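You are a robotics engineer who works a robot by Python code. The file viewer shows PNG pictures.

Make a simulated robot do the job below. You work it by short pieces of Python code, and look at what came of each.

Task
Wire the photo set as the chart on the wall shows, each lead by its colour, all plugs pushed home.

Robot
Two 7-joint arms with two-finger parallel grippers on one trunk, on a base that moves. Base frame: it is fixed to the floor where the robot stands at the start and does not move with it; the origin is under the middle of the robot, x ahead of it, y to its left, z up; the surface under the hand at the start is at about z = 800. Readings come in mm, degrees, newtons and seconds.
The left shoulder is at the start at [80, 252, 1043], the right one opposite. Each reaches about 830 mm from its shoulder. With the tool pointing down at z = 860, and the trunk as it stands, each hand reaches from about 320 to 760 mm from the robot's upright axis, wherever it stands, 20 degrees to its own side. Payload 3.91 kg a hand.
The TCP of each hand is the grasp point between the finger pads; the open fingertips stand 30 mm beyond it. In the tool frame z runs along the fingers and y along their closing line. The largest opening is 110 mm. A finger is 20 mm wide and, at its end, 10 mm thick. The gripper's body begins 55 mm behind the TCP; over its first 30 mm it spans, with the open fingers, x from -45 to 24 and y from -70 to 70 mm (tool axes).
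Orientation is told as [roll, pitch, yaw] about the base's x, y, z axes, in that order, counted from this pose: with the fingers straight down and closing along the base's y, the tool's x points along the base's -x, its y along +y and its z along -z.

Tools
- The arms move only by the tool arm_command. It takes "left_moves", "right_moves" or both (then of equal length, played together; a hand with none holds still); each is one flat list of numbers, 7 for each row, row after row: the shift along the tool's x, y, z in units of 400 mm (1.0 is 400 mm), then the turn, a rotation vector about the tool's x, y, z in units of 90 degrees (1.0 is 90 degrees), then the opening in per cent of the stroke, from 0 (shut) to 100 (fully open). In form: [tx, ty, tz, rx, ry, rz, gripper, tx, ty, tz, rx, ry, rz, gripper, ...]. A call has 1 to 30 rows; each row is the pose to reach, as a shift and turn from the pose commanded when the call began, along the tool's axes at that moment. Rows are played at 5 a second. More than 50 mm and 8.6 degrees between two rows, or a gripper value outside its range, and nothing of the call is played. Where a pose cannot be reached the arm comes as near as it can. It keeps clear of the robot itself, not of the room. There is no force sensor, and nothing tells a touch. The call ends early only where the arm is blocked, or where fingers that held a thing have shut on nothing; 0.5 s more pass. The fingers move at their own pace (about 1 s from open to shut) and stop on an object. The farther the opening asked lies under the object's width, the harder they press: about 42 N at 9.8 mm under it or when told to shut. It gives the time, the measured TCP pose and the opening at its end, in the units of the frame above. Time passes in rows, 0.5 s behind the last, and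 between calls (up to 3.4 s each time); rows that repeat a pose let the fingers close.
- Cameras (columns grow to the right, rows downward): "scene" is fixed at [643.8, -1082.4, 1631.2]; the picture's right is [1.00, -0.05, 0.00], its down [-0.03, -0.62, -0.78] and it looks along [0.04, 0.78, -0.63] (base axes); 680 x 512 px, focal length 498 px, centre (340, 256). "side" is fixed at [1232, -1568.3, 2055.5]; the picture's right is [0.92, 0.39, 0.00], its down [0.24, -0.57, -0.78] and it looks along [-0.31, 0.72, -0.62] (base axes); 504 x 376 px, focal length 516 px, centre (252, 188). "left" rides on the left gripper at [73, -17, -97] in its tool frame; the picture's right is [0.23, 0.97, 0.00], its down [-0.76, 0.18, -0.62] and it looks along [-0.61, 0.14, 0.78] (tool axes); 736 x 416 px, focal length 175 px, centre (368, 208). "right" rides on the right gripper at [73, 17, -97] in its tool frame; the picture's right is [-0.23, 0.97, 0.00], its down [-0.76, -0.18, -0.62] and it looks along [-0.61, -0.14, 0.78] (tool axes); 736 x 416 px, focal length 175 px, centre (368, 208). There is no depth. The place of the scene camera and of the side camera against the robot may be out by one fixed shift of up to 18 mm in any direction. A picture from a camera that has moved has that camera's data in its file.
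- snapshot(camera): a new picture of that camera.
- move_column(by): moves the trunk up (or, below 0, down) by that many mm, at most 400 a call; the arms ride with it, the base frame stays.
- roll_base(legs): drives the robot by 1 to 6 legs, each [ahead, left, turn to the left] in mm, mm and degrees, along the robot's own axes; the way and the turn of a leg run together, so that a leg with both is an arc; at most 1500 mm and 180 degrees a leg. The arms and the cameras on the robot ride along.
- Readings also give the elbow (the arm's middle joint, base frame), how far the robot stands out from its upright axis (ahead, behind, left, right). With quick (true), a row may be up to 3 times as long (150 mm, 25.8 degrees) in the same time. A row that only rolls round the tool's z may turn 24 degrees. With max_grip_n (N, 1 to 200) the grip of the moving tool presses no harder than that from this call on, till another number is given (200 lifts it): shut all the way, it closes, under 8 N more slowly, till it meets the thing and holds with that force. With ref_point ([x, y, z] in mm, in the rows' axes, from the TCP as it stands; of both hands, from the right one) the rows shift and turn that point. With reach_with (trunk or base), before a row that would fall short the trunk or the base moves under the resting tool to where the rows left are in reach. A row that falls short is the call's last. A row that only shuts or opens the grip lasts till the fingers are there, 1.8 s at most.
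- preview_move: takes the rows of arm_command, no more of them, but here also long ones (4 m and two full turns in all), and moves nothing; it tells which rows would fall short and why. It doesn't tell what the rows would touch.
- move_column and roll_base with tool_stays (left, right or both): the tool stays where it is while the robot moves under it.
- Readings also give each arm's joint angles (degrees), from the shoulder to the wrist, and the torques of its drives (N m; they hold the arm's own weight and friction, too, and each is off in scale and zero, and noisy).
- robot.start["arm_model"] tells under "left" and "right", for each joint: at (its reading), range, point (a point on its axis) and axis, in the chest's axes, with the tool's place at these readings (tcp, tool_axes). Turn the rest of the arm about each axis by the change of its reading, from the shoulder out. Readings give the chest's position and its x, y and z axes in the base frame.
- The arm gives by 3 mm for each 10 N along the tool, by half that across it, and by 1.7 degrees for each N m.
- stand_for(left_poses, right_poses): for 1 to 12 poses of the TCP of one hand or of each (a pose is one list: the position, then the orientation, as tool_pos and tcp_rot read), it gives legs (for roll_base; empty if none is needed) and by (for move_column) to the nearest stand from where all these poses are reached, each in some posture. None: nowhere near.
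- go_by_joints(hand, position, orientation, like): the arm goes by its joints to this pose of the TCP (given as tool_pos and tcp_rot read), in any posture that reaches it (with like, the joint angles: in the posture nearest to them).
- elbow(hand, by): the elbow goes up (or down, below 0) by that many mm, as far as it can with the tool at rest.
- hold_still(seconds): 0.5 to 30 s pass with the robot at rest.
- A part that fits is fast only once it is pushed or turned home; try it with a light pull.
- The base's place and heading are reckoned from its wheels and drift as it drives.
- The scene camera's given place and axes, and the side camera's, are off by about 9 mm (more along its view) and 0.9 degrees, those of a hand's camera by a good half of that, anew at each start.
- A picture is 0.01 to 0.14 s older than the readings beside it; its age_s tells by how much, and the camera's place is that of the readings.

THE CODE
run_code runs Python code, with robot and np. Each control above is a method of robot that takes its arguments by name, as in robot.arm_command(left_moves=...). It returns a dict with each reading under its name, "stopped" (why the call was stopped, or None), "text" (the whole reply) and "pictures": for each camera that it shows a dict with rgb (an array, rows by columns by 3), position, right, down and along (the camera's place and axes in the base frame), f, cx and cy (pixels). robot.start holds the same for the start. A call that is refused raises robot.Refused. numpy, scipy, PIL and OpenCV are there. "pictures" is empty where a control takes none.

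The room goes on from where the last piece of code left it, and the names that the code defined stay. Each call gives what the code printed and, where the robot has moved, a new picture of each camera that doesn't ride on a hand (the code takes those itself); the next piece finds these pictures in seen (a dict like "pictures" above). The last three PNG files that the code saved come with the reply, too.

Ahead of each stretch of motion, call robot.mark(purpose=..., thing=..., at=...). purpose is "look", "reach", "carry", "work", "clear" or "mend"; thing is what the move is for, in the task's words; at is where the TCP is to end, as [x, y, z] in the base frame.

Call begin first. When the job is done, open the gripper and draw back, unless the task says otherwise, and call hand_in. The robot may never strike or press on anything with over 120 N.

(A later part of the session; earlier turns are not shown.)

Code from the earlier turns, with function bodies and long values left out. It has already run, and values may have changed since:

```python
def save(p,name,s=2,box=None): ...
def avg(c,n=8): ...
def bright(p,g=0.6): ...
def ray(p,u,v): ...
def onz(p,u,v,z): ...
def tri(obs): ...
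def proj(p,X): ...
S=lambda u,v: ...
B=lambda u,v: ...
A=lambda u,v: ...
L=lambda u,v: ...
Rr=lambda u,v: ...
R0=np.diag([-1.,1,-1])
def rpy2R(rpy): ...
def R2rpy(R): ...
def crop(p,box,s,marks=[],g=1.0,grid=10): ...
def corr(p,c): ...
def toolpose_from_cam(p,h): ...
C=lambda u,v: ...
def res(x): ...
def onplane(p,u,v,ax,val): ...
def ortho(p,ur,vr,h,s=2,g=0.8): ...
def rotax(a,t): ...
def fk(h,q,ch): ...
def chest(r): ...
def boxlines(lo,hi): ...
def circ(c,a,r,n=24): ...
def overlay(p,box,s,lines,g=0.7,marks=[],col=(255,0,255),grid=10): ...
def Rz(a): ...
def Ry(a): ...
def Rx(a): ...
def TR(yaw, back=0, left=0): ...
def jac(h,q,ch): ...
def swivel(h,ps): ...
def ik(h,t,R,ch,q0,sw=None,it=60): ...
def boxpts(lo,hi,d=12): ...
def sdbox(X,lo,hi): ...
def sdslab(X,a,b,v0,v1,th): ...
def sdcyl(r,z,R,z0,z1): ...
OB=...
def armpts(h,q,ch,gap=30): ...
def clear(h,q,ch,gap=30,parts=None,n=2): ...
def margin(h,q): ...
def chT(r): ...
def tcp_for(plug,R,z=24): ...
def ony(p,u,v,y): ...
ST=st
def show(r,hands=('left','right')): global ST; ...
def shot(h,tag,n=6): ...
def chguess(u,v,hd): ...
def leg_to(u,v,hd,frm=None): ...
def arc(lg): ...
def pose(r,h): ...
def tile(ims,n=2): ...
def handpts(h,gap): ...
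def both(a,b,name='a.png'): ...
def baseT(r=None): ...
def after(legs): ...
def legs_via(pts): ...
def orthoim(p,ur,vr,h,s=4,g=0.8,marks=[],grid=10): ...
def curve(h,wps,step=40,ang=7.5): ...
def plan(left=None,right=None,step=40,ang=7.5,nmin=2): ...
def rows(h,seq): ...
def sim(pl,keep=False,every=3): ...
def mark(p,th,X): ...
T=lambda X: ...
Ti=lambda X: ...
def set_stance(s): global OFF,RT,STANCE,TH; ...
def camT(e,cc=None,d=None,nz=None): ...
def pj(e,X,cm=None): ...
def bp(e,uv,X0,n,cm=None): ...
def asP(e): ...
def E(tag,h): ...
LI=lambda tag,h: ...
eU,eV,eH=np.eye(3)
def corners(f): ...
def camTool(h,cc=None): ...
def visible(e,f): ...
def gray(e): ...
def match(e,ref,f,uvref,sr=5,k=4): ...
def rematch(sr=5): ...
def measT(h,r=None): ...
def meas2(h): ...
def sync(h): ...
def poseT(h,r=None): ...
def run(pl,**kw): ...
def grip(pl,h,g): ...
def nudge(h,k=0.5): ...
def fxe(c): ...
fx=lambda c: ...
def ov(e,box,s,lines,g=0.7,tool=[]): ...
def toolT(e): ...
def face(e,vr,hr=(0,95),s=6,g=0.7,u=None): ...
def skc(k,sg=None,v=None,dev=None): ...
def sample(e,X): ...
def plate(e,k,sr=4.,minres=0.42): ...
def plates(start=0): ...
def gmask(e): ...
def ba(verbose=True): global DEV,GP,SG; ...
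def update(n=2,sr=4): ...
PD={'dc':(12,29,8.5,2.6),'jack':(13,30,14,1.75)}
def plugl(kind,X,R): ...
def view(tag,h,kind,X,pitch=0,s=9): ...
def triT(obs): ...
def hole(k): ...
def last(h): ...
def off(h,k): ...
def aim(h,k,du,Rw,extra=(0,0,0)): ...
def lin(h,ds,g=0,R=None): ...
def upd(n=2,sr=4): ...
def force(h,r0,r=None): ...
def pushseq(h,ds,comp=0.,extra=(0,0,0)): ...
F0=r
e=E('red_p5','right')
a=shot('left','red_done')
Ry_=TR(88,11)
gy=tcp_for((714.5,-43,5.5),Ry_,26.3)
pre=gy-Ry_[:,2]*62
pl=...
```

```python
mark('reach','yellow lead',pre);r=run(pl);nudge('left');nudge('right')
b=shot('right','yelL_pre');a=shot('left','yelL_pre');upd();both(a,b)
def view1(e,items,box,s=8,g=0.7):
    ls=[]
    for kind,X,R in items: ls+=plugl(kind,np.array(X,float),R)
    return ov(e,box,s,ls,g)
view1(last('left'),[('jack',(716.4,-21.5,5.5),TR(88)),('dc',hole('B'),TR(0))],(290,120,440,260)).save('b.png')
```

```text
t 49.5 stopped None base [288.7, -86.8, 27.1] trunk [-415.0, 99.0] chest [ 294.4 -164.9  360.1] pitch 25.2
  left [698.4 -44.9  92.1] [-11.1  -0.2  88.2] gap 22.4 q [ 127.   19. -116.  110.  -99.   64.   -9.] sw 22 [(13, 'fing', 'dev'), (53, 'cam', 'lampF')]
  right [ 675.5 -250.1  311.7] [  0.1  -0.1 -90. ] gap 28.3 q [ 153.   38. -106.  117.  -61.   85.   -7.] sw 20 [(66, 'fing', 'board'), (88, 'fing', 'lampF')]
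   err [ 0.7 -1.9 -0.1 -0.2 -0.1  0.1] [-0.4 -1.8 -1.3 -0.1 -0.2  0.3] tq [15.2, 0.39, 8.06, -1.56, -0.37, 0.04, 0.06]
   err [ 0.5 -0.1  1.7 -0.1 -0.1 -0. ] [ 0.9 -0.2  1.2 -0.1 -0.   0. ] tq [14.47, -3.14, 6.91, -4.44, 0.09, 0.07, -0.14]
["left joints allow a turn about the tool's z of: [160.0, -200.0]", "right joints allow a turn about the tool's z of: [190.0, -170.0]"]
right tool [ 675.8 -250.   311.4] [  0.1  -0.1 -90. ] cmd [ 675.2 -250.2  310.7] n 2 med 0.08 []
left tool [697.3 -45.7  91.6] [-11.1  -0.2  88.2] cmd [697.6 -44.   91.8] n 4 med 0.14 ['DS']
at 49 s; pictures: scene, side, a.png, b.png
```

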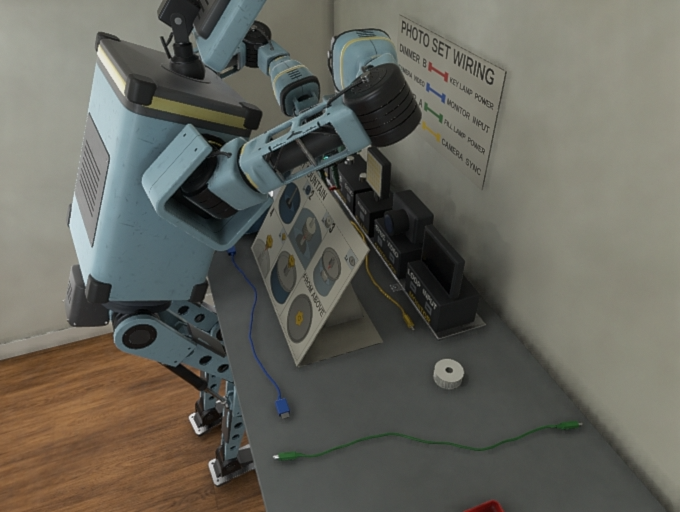

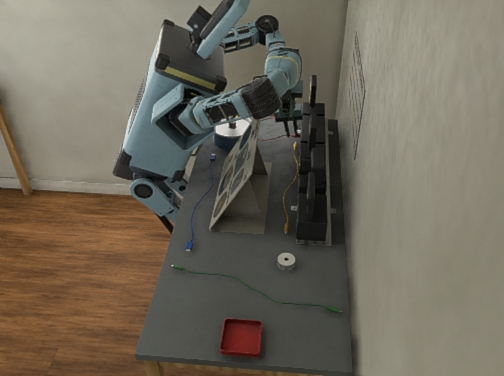

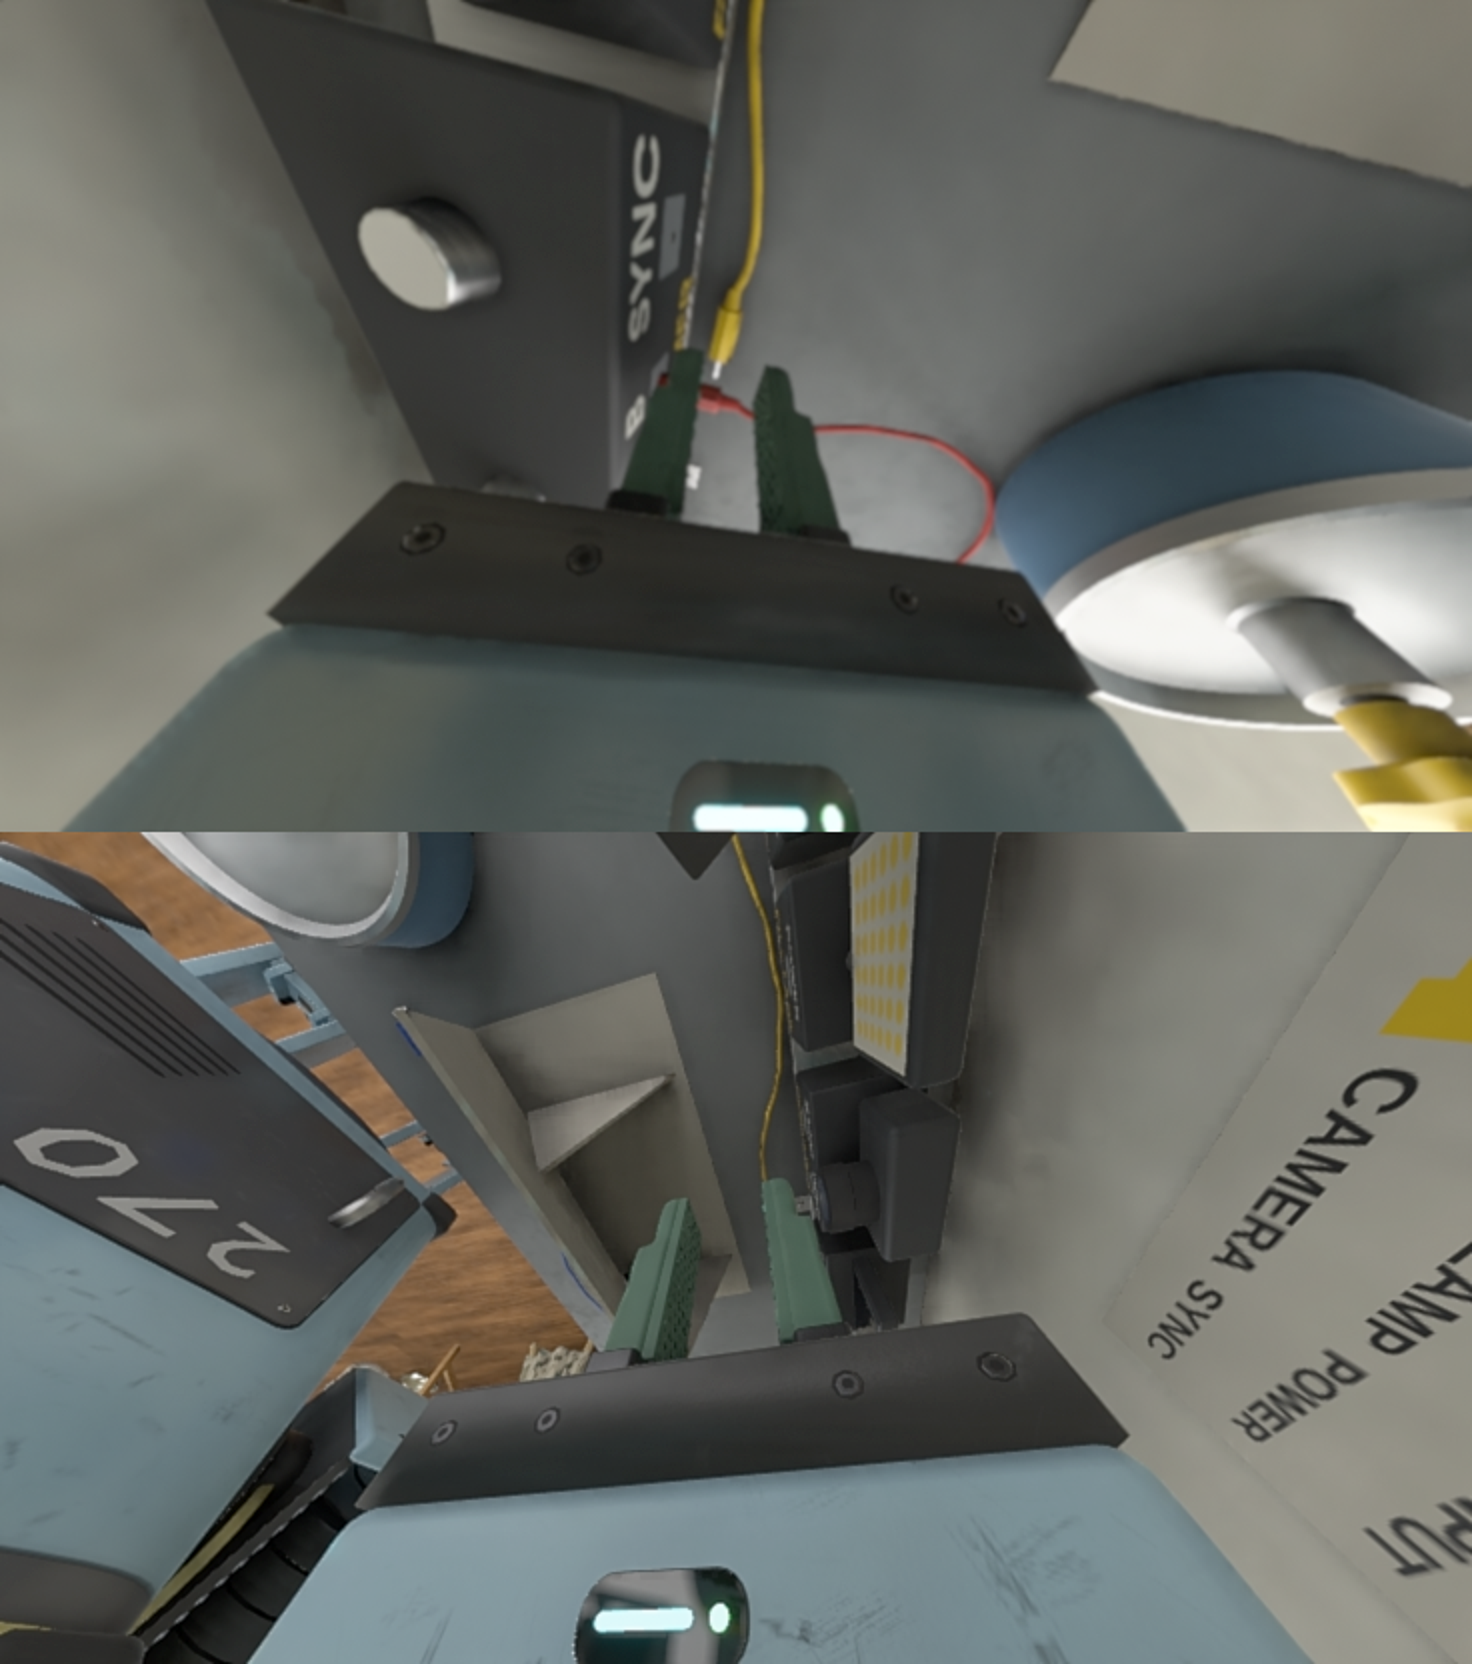

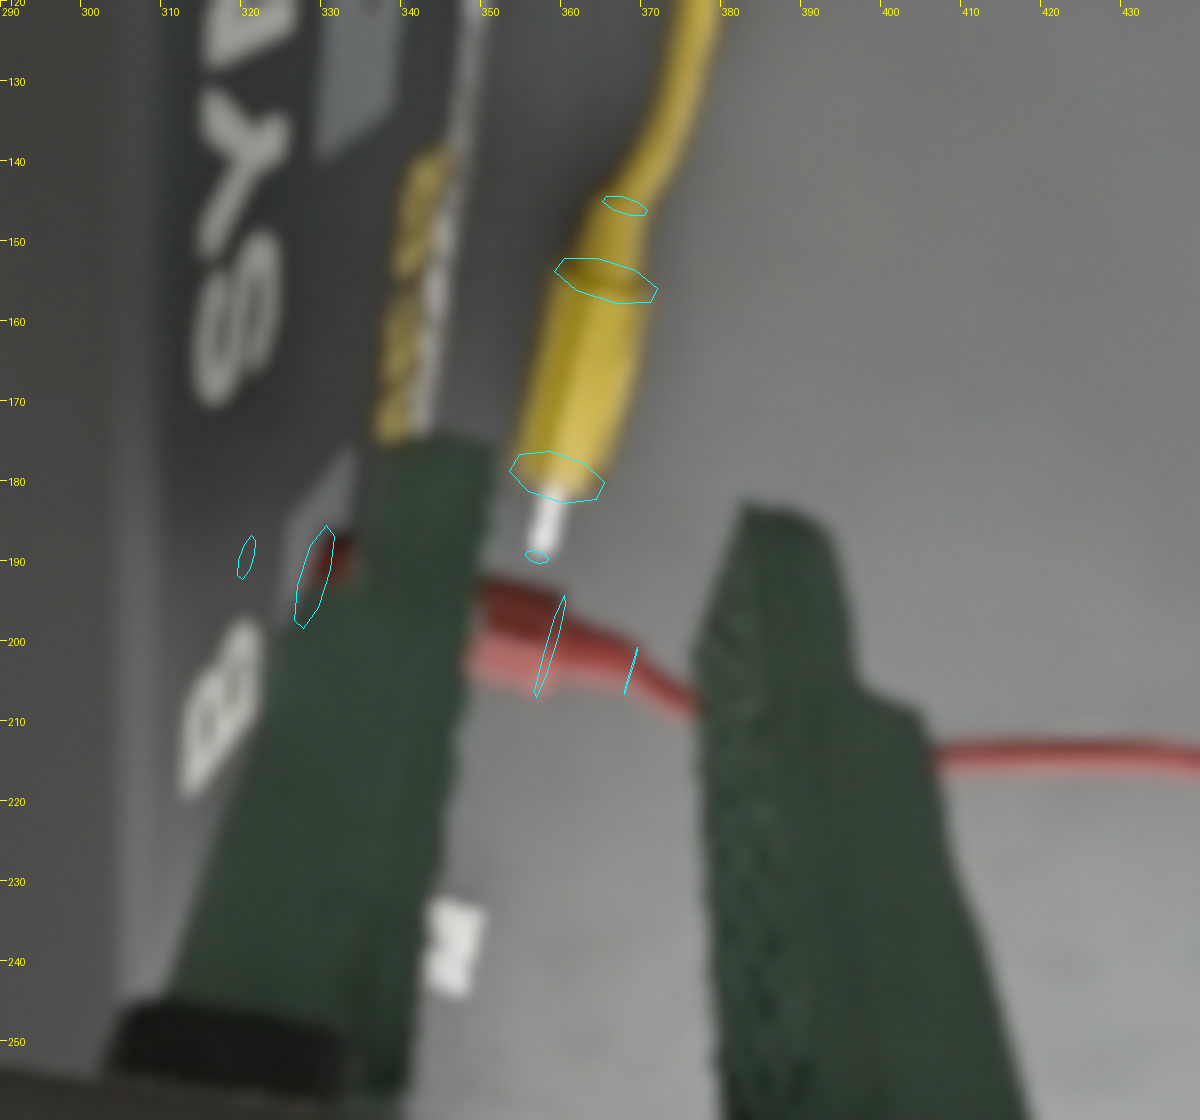

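```python
def cmd_for(h,t,R):
    ta,Ra=toolT(last(h));tc,Rc=poseT(h);return tc+np.array(t)-ta,R@Ra.T@Rc
gy=tcp_for((715.2,-43.3,5.5),Ry_,26.3);g,R=cmd_for('left',gy,Ry_)
pl=plan(left=[(g-R[:,2]*45,R,18.5,20),(g,R,18.5,15)]);grip(pl,['left'],0)
print(clear('left',ik('left',gy,Ry_,chT(ST),ST['left_joint angles'])[0],chT(ST),19,n=3))
F0=ST;mark('reach','yellow lead',gy);r=run(pl);print(force('left',F0))
a=shot('left','yelL_grip');upd(1)
tile([ov(last('left'),(325,145,405,235),9,[],tool=plugl('jack',[-21.5,0,26.3],np.eye(3))),ov(last('left'),(325,145,405,235),9,[])]).save('a.png')
```

```text
[(1, 'fing', 'dev'), (4, 'rail', 'dev'), (20, 'rail', 'knobs')]
t 51.2 stopped None base [288.7, -86.8, 27.1] trunk [-415.0, 99.0] chest [ 294.2 -165.1  360.1] pitch 25.2
  left [710.7 -42.6  30.8] [-10.7  -0.5  88.3] gap 11.5 q [ 120.   17. -119.  103. -104.   60.  -10.] sw 22 [(3, 'rail', 'dev'), (5, 'fing', 'dev')]
   err [ 0.2 -1.  -0.8  0.   0.2  0.3] [-1.1 -1.5 -0.1  0.   0.3  0.2] tq [15.39, 0.17, 7.99, -0.74, -0.29, 0.15, 0.08]
["left joints allow a turn about the tool's z of: [160.0, -190.0]"]
[-1.1  0.2  1.2]
left tool [710.6 -42.7  31.4] [-10.7  -0.5  88.2] cmd [710.6 -41.6  31.5] n 2 med 0.14 ['DS']
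at 51 s; pictures: scene, side, a.png
```

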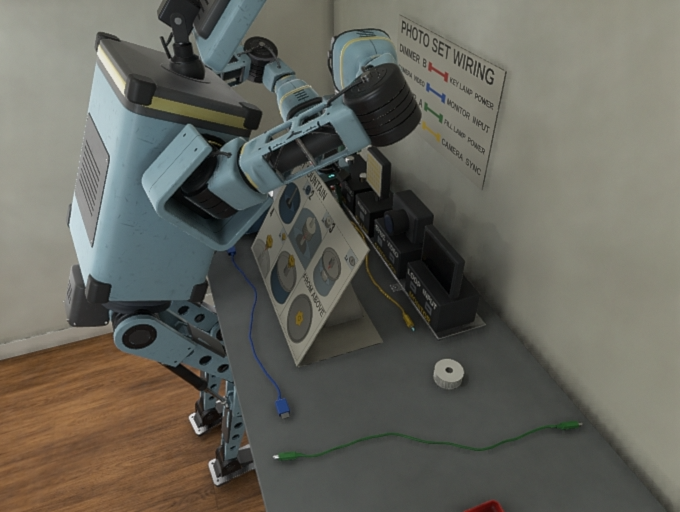

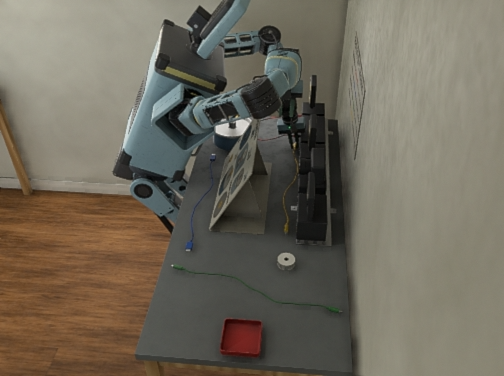

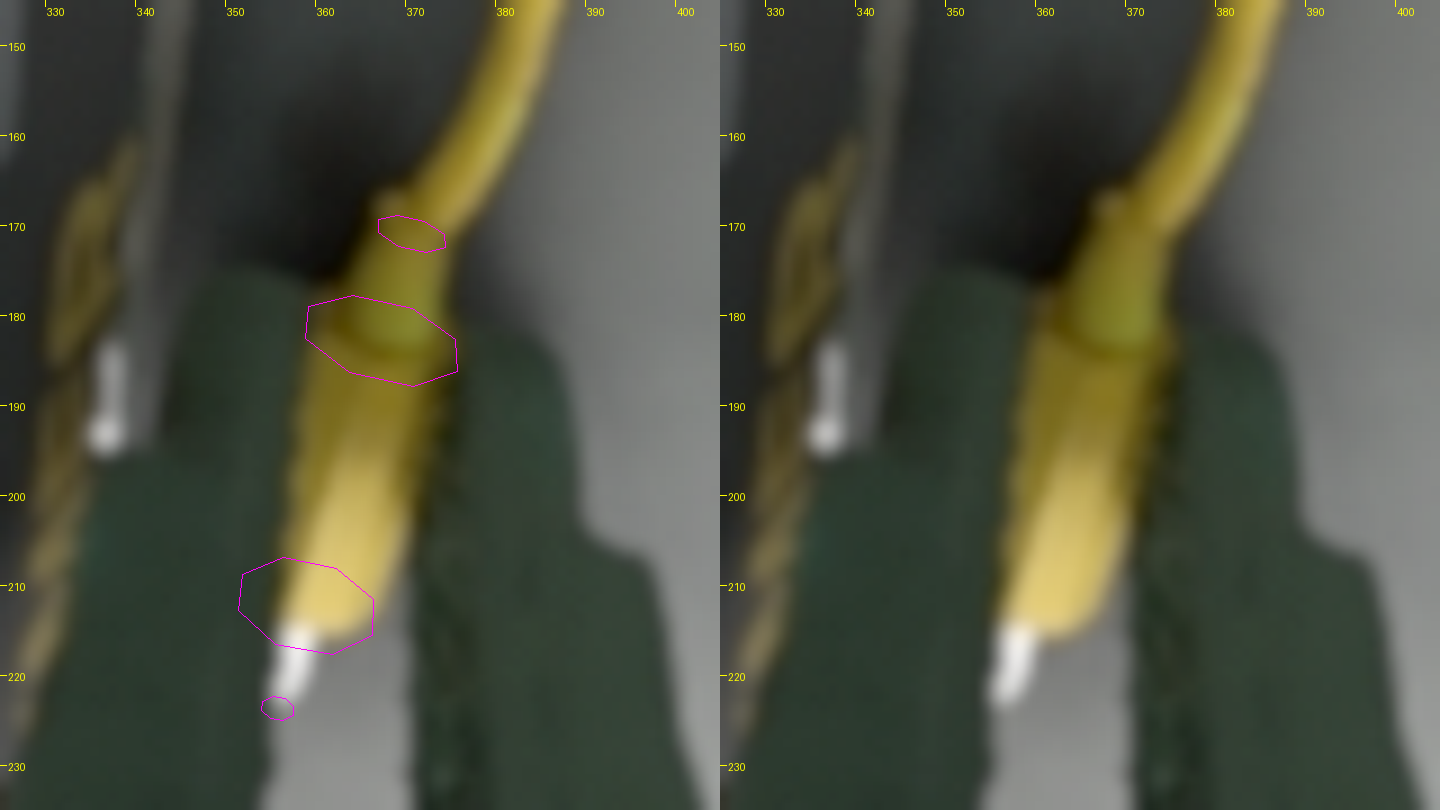

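```python
PD['jack']=(12,30,14,1.75);nudge('left')
ch=chT(ST)
for v in(-150,-220,-280):
  for u,bk in((650,-5),(660,-3),(670,0)):
    R=TR(-88,bk);o=[]
    for sw in(20,31):
        q,e=ik('right',tcp_for((u,v,4.5),R),R,ch,ST['right_joint angles'],sw);o+=[clear('right',q,ch,parts=['wrist','fore','upper'],n=1)]
    print(v,u,bk,*o,clear('right',q,ch,parts=['rail','box','cam','fing'],n=1))
pl=plan(left=[((702,-72,52),TR(88,10),0,14),((675,-70,110),TR(88,4),0,25),((640,20,200),TR(85),0),((650,135,310),TR(65),0)],step=30);sim(pl,True,2)
```

```text
-150 650 -5 [(18, 'fore', 'board')] [(17, 'fore', 'board')] [(20, 'rail', 'dev')]
-150 660 -3 [(19, 'fore', 'board')] [(18, 'fore', 'board')] [(14, 'rail', 'dev')]
-150 670 0 [(18, 'fore', 'board')] [(18, 'fore', 'board')] [(8, 'rail', 'dev')]
-220 650 -5 [(15, 'fore', 'board')] [(15, 'fore', 'board')] [(11, 'rail', 'strut')]
-220 660 -3 [(16, 'fore', 'board')] [(17, 'fore', 'board')] [(14, 'rail', 'dev')]
-220 670 0 [(15, 'fore', 'board')] [(16, 'fore', 'board')] [(8, 'rail', 'dev')]
-280 650 -5 [(7, 'fore', 'board')] [(11, 'fore', 'board')] [(10, 'fing', 'strut')]
-280 660 -3 [(9, 'fore', 'board')] [(13, 'fore', 'board')] [(14, 'rail', 'dev')]
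-280 670 0 [(8, 'fore', 'board')] [(12, 'fore', 'board')] [(8, 'rail', 'dev')]
left 1 [707.2 -64.8  39.4] [ 120.   14. -118.  102. -102.   61.   -9.] m 28 sw 22 [(8, 'fing', 'dev'), (11, 'rail', 'dev')]
left 3 [695.2 -71.8  66.7] [ 123.   14. -116.  104.  -97.   63.  -10.] m 30 sw 22 [(20, 'fing', 'dev'), (38, 'rail', 'dev')]
left 5 [672.6 -69.1 115.5] [ 129.   16. -113.  109.  -87.   67.  -12.] m 34 sw 22 [(46, 'fing', 'dev'), (57, 'rail', 'lampF')]
left 7 [652.  -34.6 156.5] [ 134.   23. -112.  115.  -81.   70.  -16.] m 29 sw 22 [(59, 'cam', 'board'), (77, 'fing', 'dev')]
left 9 [640.1  16.5 196.7] [ 141.   32. -113.  119.  -75.   73.  -25.] m 25 sw 22 [(90, 'rail', 'lampK'), (99, 'cam', 'board')]
left 11 [640.4  58.9 237.7] [ 148.   39. -114.  118.  -69.   76.  -40.] m 22 sw 22 [(97, 'rail', 'lampK'), (106, 'fing', 'lampK')]
left 13 [643.7 102.  279. ] [ 155.   44. -118.  116.  -64.   80.  -57.] m 14 sw 22 [(107, 'fing', 'lampK'), (126, 'rail', 'lampK')]
left 15 [650. 135. 310.] [ 161.   46. -121.  111.  -60.   84.  -70.] m 9 sw 22 [(113, 'fing', 'lampK'), (125, 'fore', 'lwall')]
every row is in reach
at 51 s; pictures: scene, side
```

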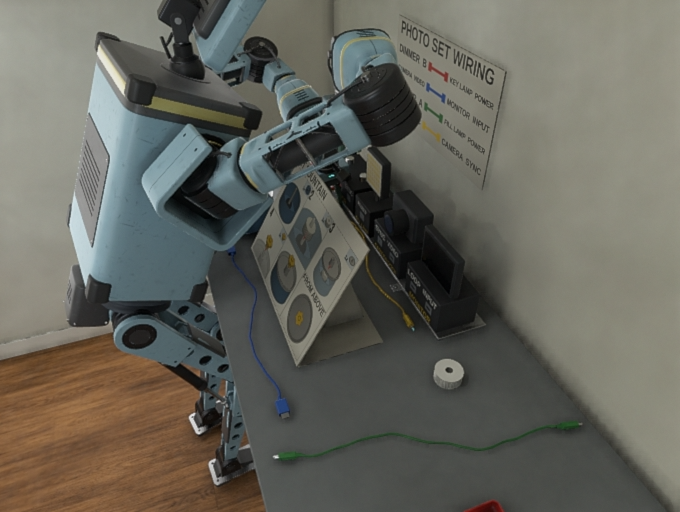

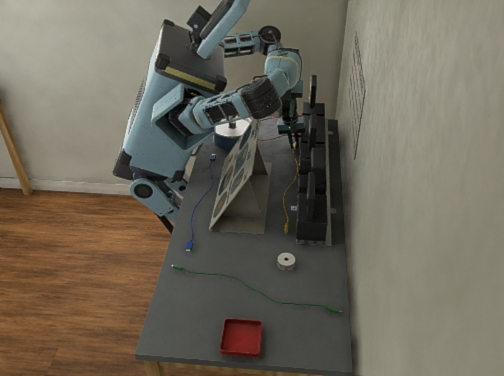

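```python
pl=plan(left=[((702,-72,52),TR(88,10),0,14),((675,-70,110),TR(88,4),0,25),((642,30,195),TR(85),0),((652,175,300),TR(65),0)],step=30)
mark('carry','yellow lead',(652,175,300));r=run(pl);nudge('left')
a=shot('left','ydrag');b=shot('right','ydrag');upd();both(a,b)
tile([orthoim(LI('ydrag','right'),(600,750),(-320,-40),5,5),orthoim(fx('side'),(600,750),(-320,-40),5,5)],1).save('b.png')
```

```text
t 55.0 stopped None base [288.7, -86.8, 27.1] trunk [-415.0, 99.0] chest [ 294.6 -165.1  359.6] pitch 25.3
  left [651.9 176.1 299.2] [ 0.2  0.1 65.1] gap 11.5 q [ 146.   54. -104.  110.  -70.   95.  -70.] sw 7 [(91, 'fore', 'lwall'), (107, 'fing', 'lampK')]
   err [-0.1  1.1 -0.8 -0.   0.2  0.1] [-0.1  0.6 -0.9  0.1  0.3  0.1] tq [11.53, -4.6, 8.1, -2.79, -0.19, 0.14, 0.07]
["left joints allow a turn about the tool's z of: [100.0, -250.0]"]
left tool [652.4 175.8 299.2] [ 0.2  0.  65.1] cmd [652.  175.4 299.6] n 1 med 0.12 []
right tool [ 675.9 -250.1  311.6] [  0.1  -0.1 -90. ] cmd [ 675.3 -250.2  310.7] n 2 med 0.07 []
at 55 s; pictures: scene, side, a.png, b.png
```

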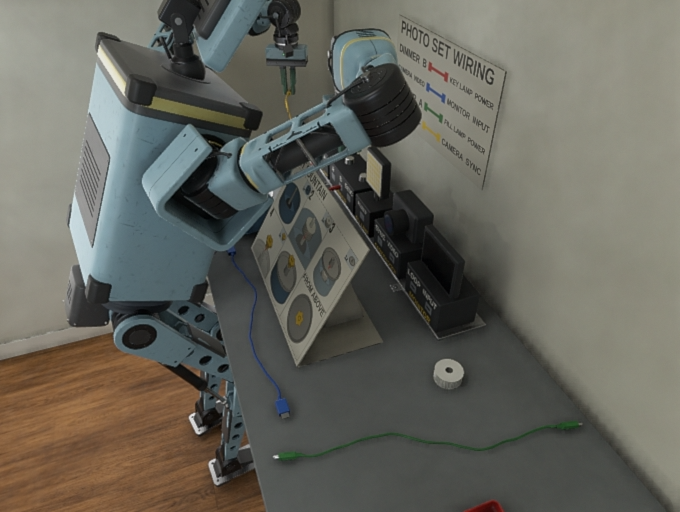

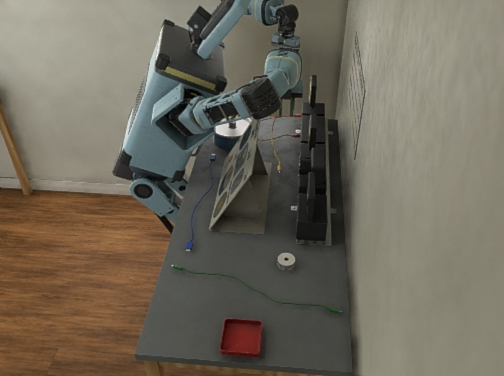

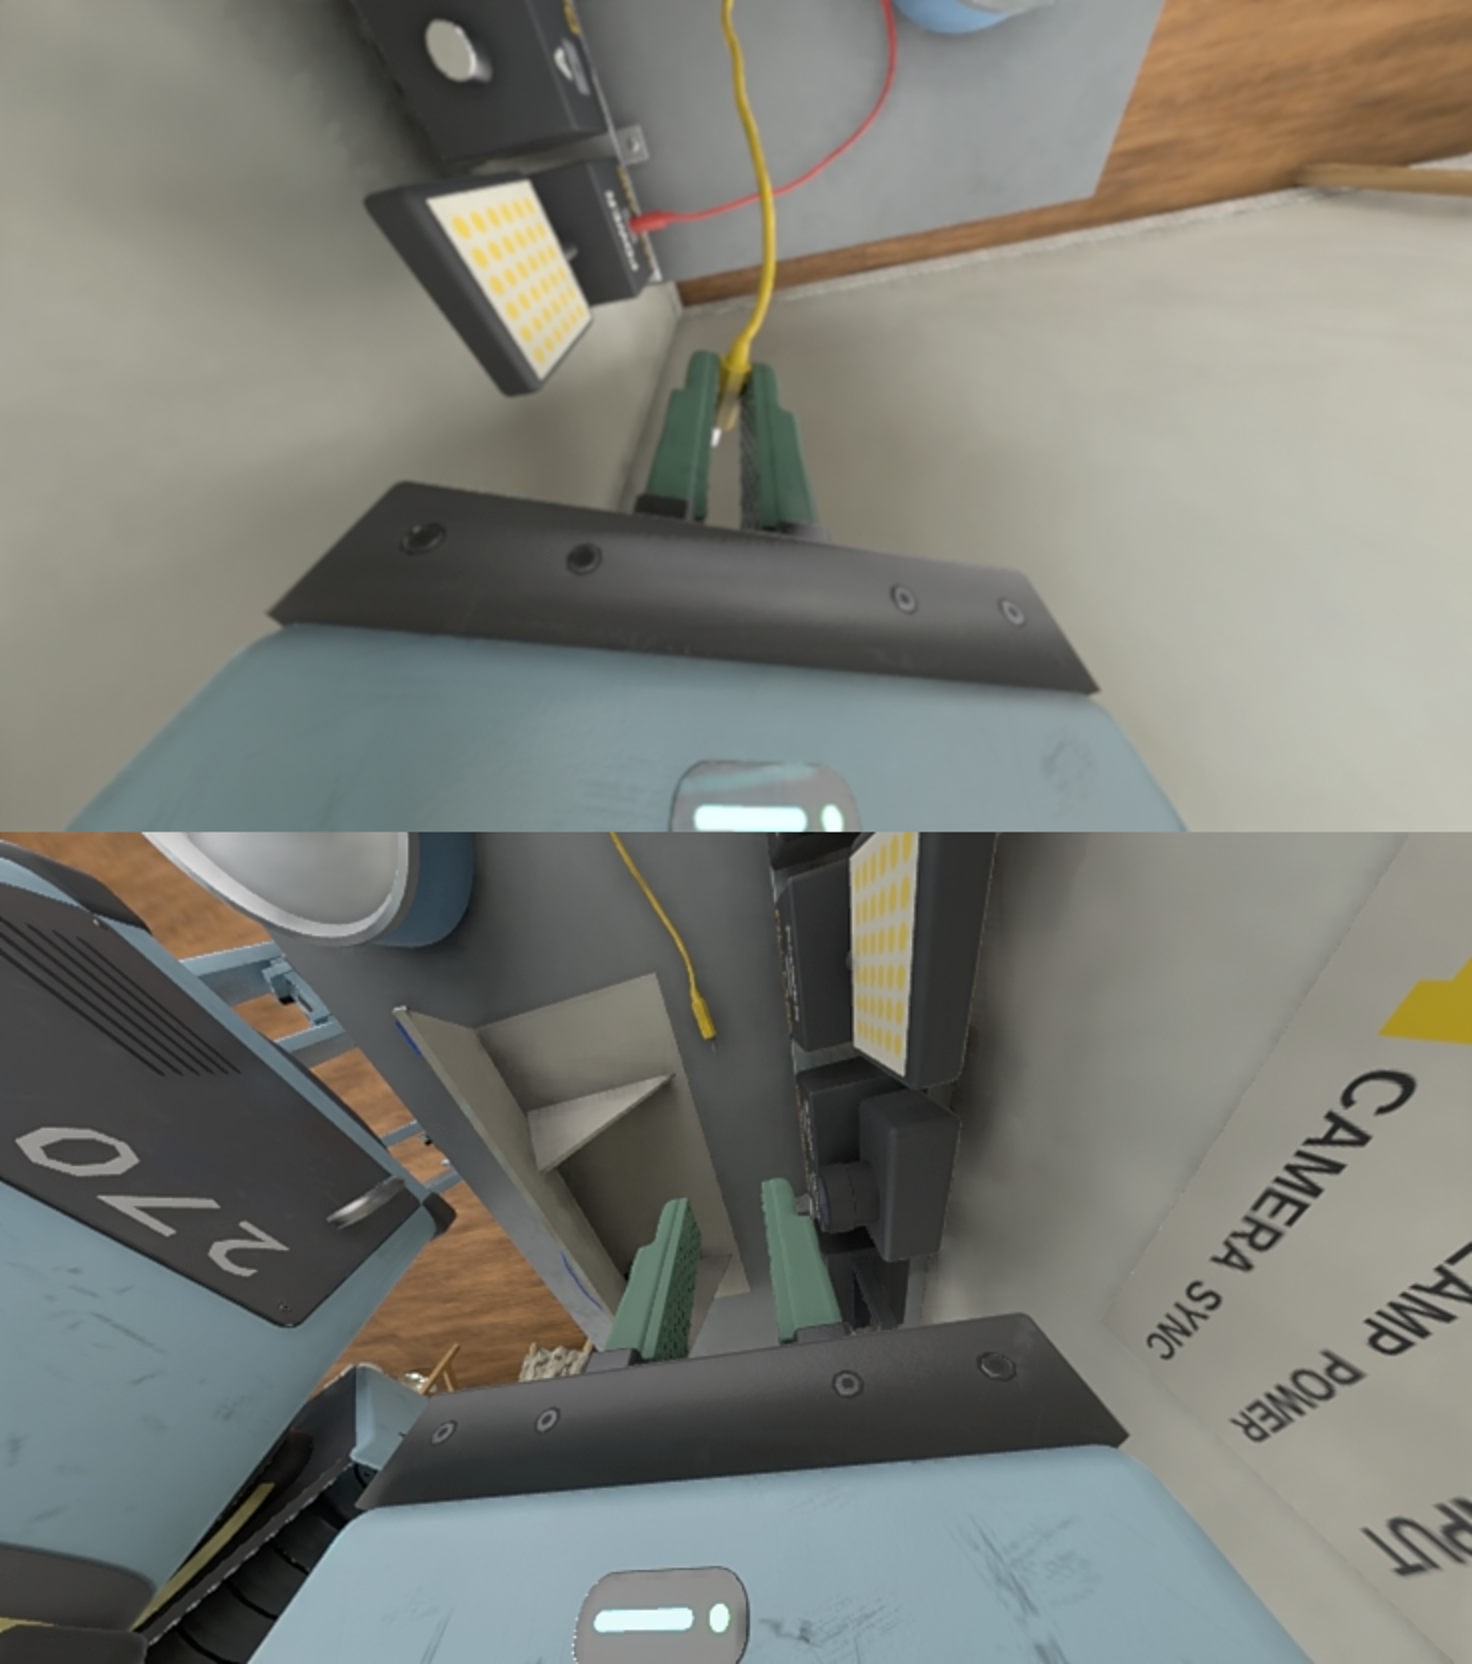

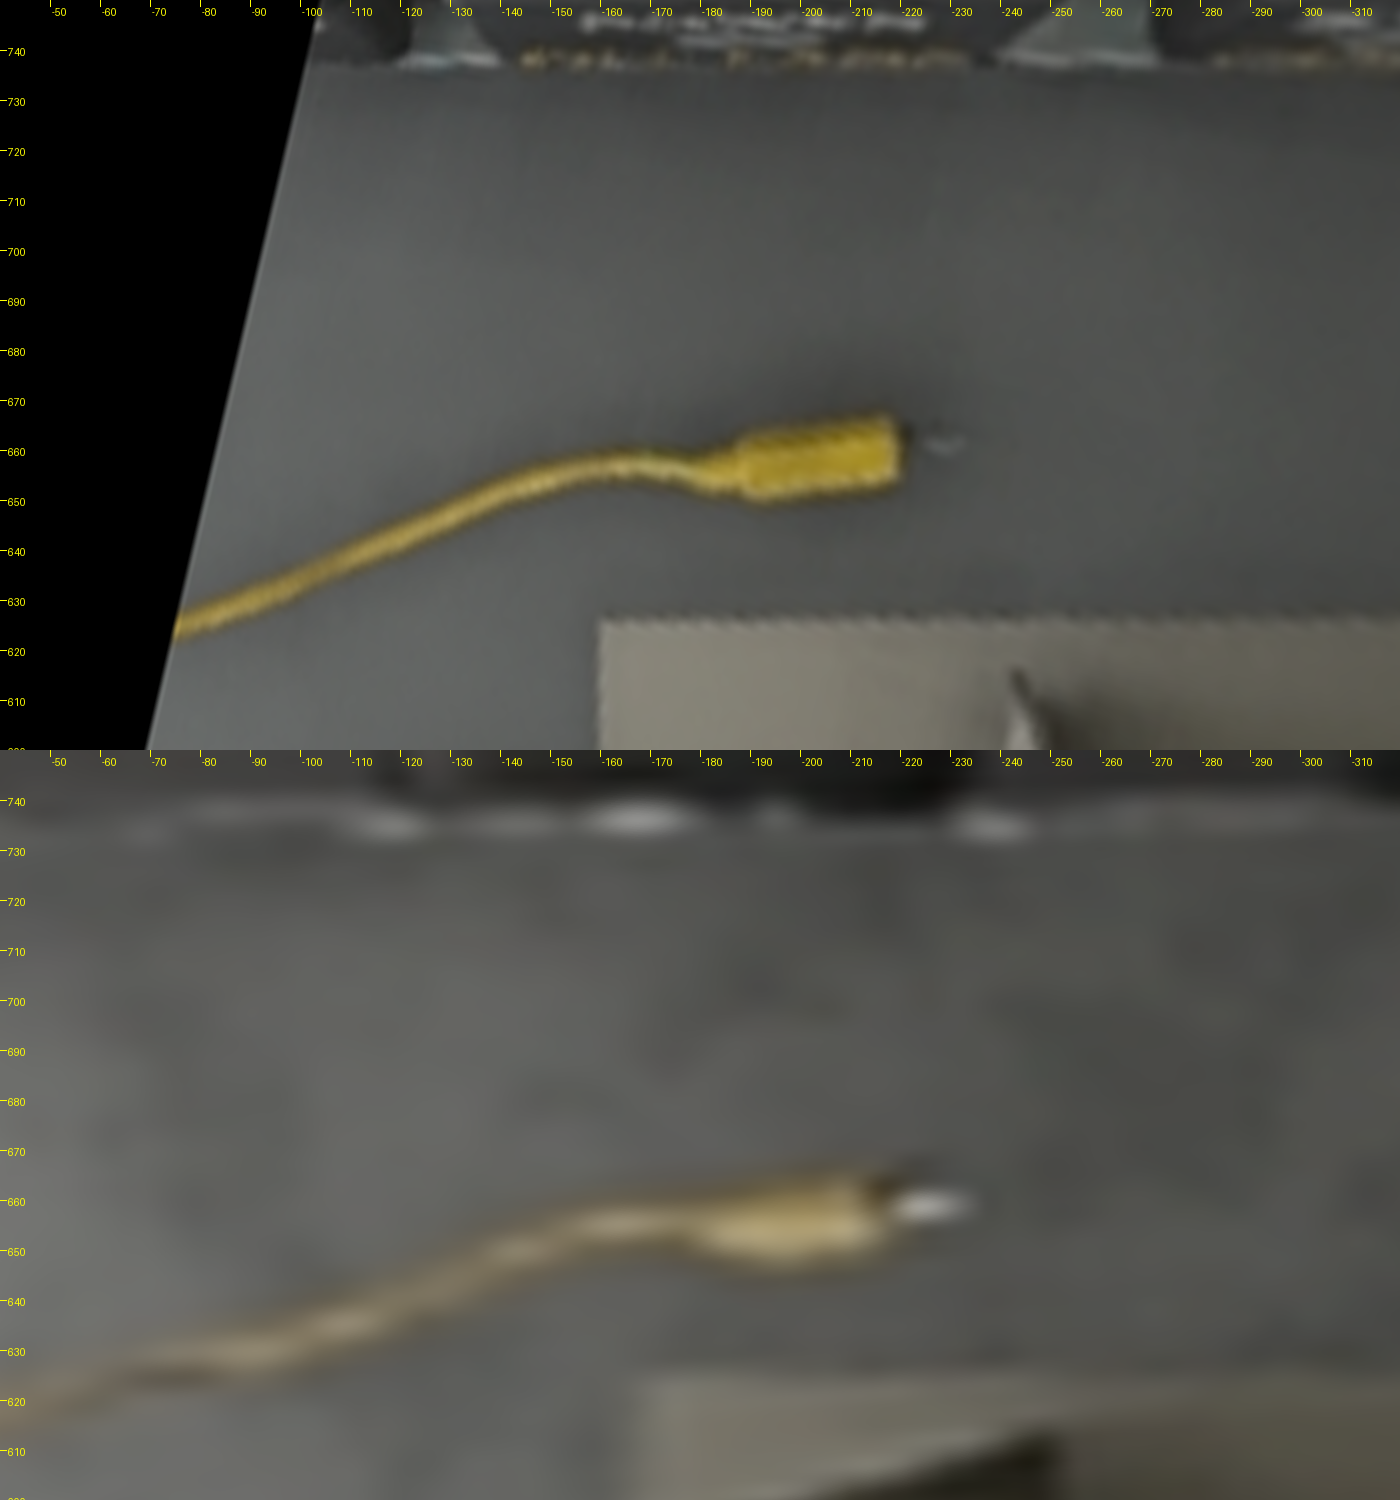

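```python
def GR(yaw,al=0,ro=0): return Rz(yaw)@Rx(-ro)@Ry(-al)@R0
R=GR(-83,4,3);g=tcp_for((658.5,-198,42),R,25)
pl=plan(right=[((672,-215,200),GR(-86,2,1),28),(g,R,28)],left=[((655,160,255),TR(60),0)]);sim({'right':pl['right']},True,2)
mark('reach','yellow lead',g);r=run(pl);nudge('right');nudge('left')
b=shot('right','yelR_pre');upd(1);save(bright(b,0.8),'a.png',2)
orthoim(LI('yelR_pre','right'),(620,700),(-260,-140),5,11).save('b.png')
```

```text
right 1 [ 674.4 -231.3  259.9] [ 146.   35. -107.  118.  -67.   81.   -5.] m 24 sw 20 [(57, 'fing', 'board'), (63, 'rail', 'board')]
right 3 [ 671.6 -213.2  190.9] [ 137.   31. -109.  118.  -75.   77.   -2.] m 25 sw 20 [(25, 'rail', 'board'), (41, 'rail', 'lampF')]
right 5 [ 665.8 -201.3  120.6] [ 129.   26. -113.  117.  -84.   73.    0.] m 27 sw 20 [(37, 'rail', 'lampF'), (41, 'rail', 'board')]
right 7 [ 659.6 -196.1   66.9] [ 123.   23. -116.  114.  -89.   70.    1.] m 29 sw 20 [(22, 'fore', 'board'), (33, 'rail', 'dev')]
every row is in reach
t 57.1 stopped None base [288.7, -86.8, 27.1] trunk [-415.0, 99.0] chest [ 296.9 -163.3  358.1] pitch 25.4
  left [655.8 160.6 255.9] [ 0.  -0.2 60.3] gap 11.5 q [ 141.   54. -105.  113.  -74.   90.  -72.] sw 8 [(91, 'fing', 'lampK'), (92, 'fore', 'lwall')]
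  right [ 659.3 -197.7   66.4] [ -3.   -4.3 -82.7] gap 28.3 q [ 128.   22. -121.  114.  -86.   65.    1.] sw 26 [(26, 'fore', 'board'), (33, 'rail', 'dev')]
   err [ 0.8  0.6  0.9  0.2 -0.1  0.3] [-1.3  0.1  3.1  0.2 -0.   0.2] tq [11.7, -3.38, 8.39, -2.89, -0.08, 0.14, 0.02]
   err [-0.3 -1.6 -0.5 -0.3 -0.   0.1] [-0.6 -0.7 -0.8 -0.3  0.1  0. ] tq [16.3, 0.11, 6.57, 0.1, -0.01, -0.03, 0.03]
["left joints allow a turn about the tool's z of: [100.0, -250.0]", "right joints allow a turn about the tool's z of: [170.0, -170.0]"]
right tool [ 660.4 -197.6   66.4] [ -3.1  -4.3 -82.7] cmd [ 659.5 -196.7   66.6] n 7 med 0.06 ['FILL']
at 57 s; pictures: scene, side, a.png, b.png
```

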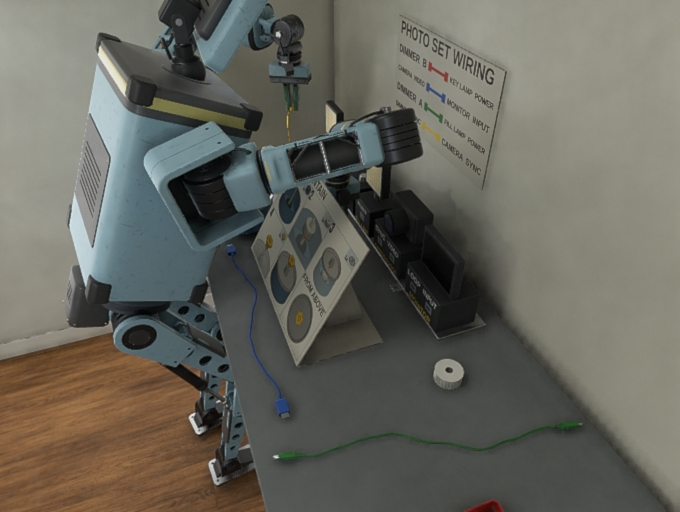

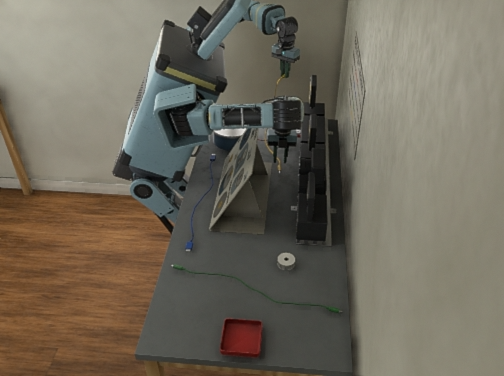

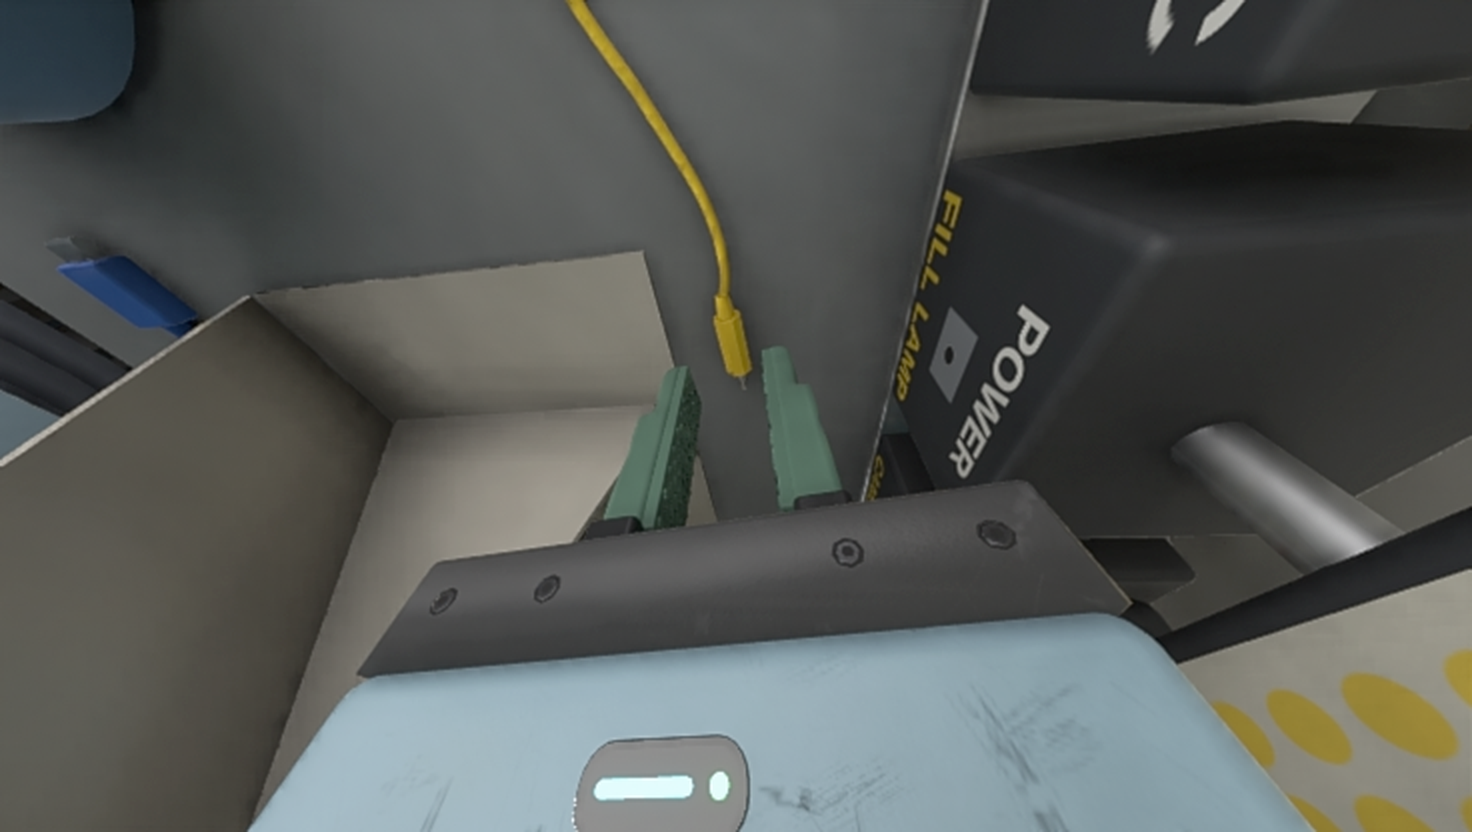

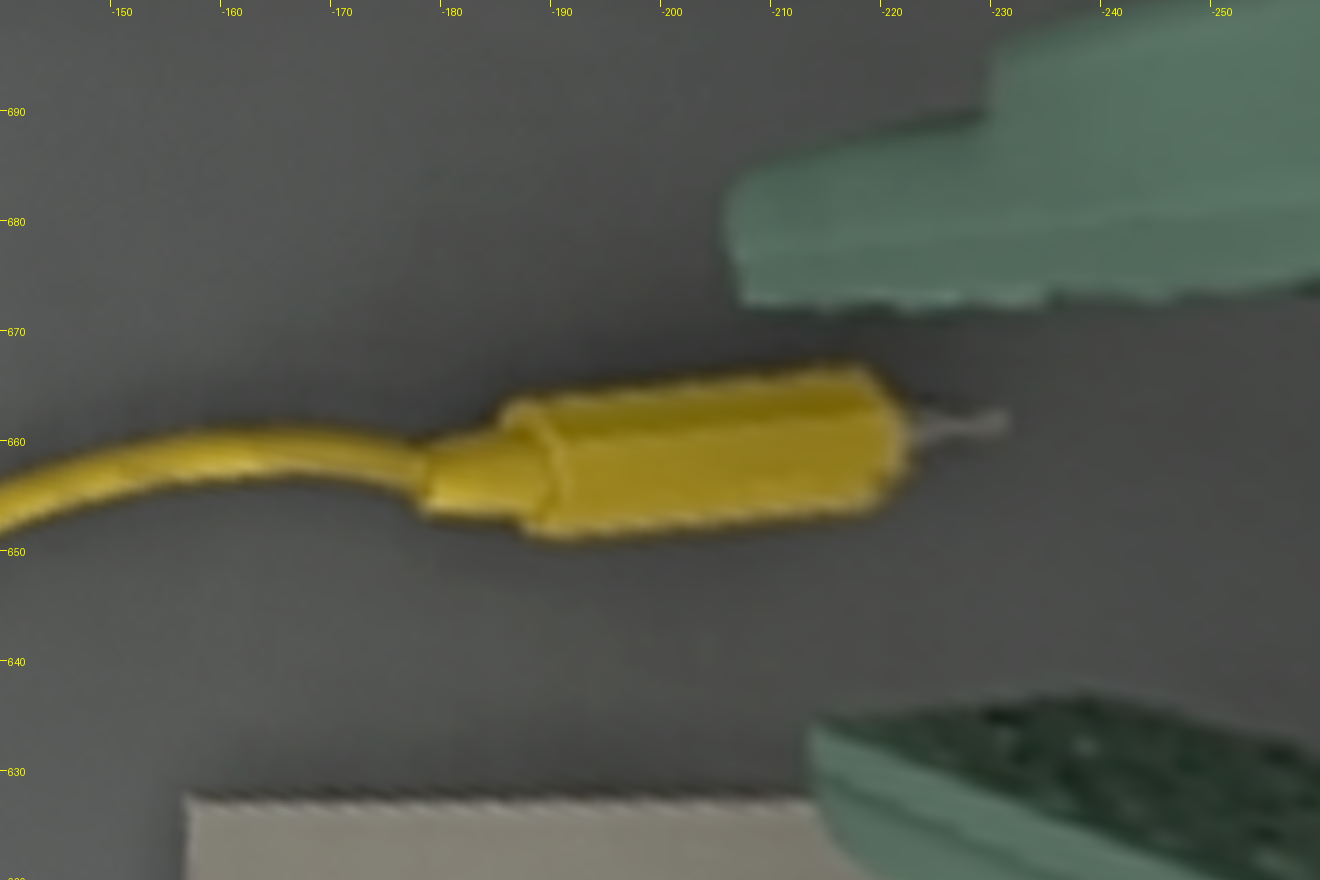

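```python
Rw=GR(-83.7,4,3);gy=tcp_for((658.0,-197.3,5),Rw,25.6);g,R=cmd_for('right',gy,Rw)
pl=plan(right=[(g,R,22,15)]);grip(pl,['right'],0)
F0=ST;mark('reach','yellow lead',gy);r=run(pl);print(force('right',F0))
b=shot('right','yelR_grip');upd(1);t,R=toolT(last('right'));print(R.T@(np.array([660.3,-218.2,5])-t),R.T@Rz(-83.7)[:,0])
tile([ov(last('right'),(325,145,405,235),9,[],tool=plugl('jack',[-21,0,27.1],Ry(4))),ov(last('right'),(325,145,405,235),9,[])]).save('a.png')
```

```text
t 58.7 stopped None base [288.7, -86.8, 27.1] trunk [-415.0, 99.0] chest [ 297.1 -163.4  358. ] pitch 25.5
  right [ 659.1 -194.2   32.2] [ -3.   -3.9 -83.9] gap 11.5 q [ 124.   20. -123.  112.  -90.   63.    3.] sw 26 [(14, 'rail', 'dev'), (18, 'fore', 'board')]
   err [ 0.9  0.2  1.5 -0.1 -0.  -0.4] [ 1.5  0.   1.7 -0.2 -0.  -0.2] tq [16.09, 0.19, 6.7, -0.2, 0.04, -0.03, 0.07]
["right joints allow a turn about the tool's z of: [170.0, -170.0]"]
[-0.1  0.   0.2]
right tool [ 659.4 -194.    31.5] [ -3.   -3.9 -83.8] cmd [ 658.2 -194.4   30.6] n 6 med 0.04 []
[-22.3  -0.3  28.2] [-1.   0.   0.1]
at 59 s; pictures: scene, side, a.png
```

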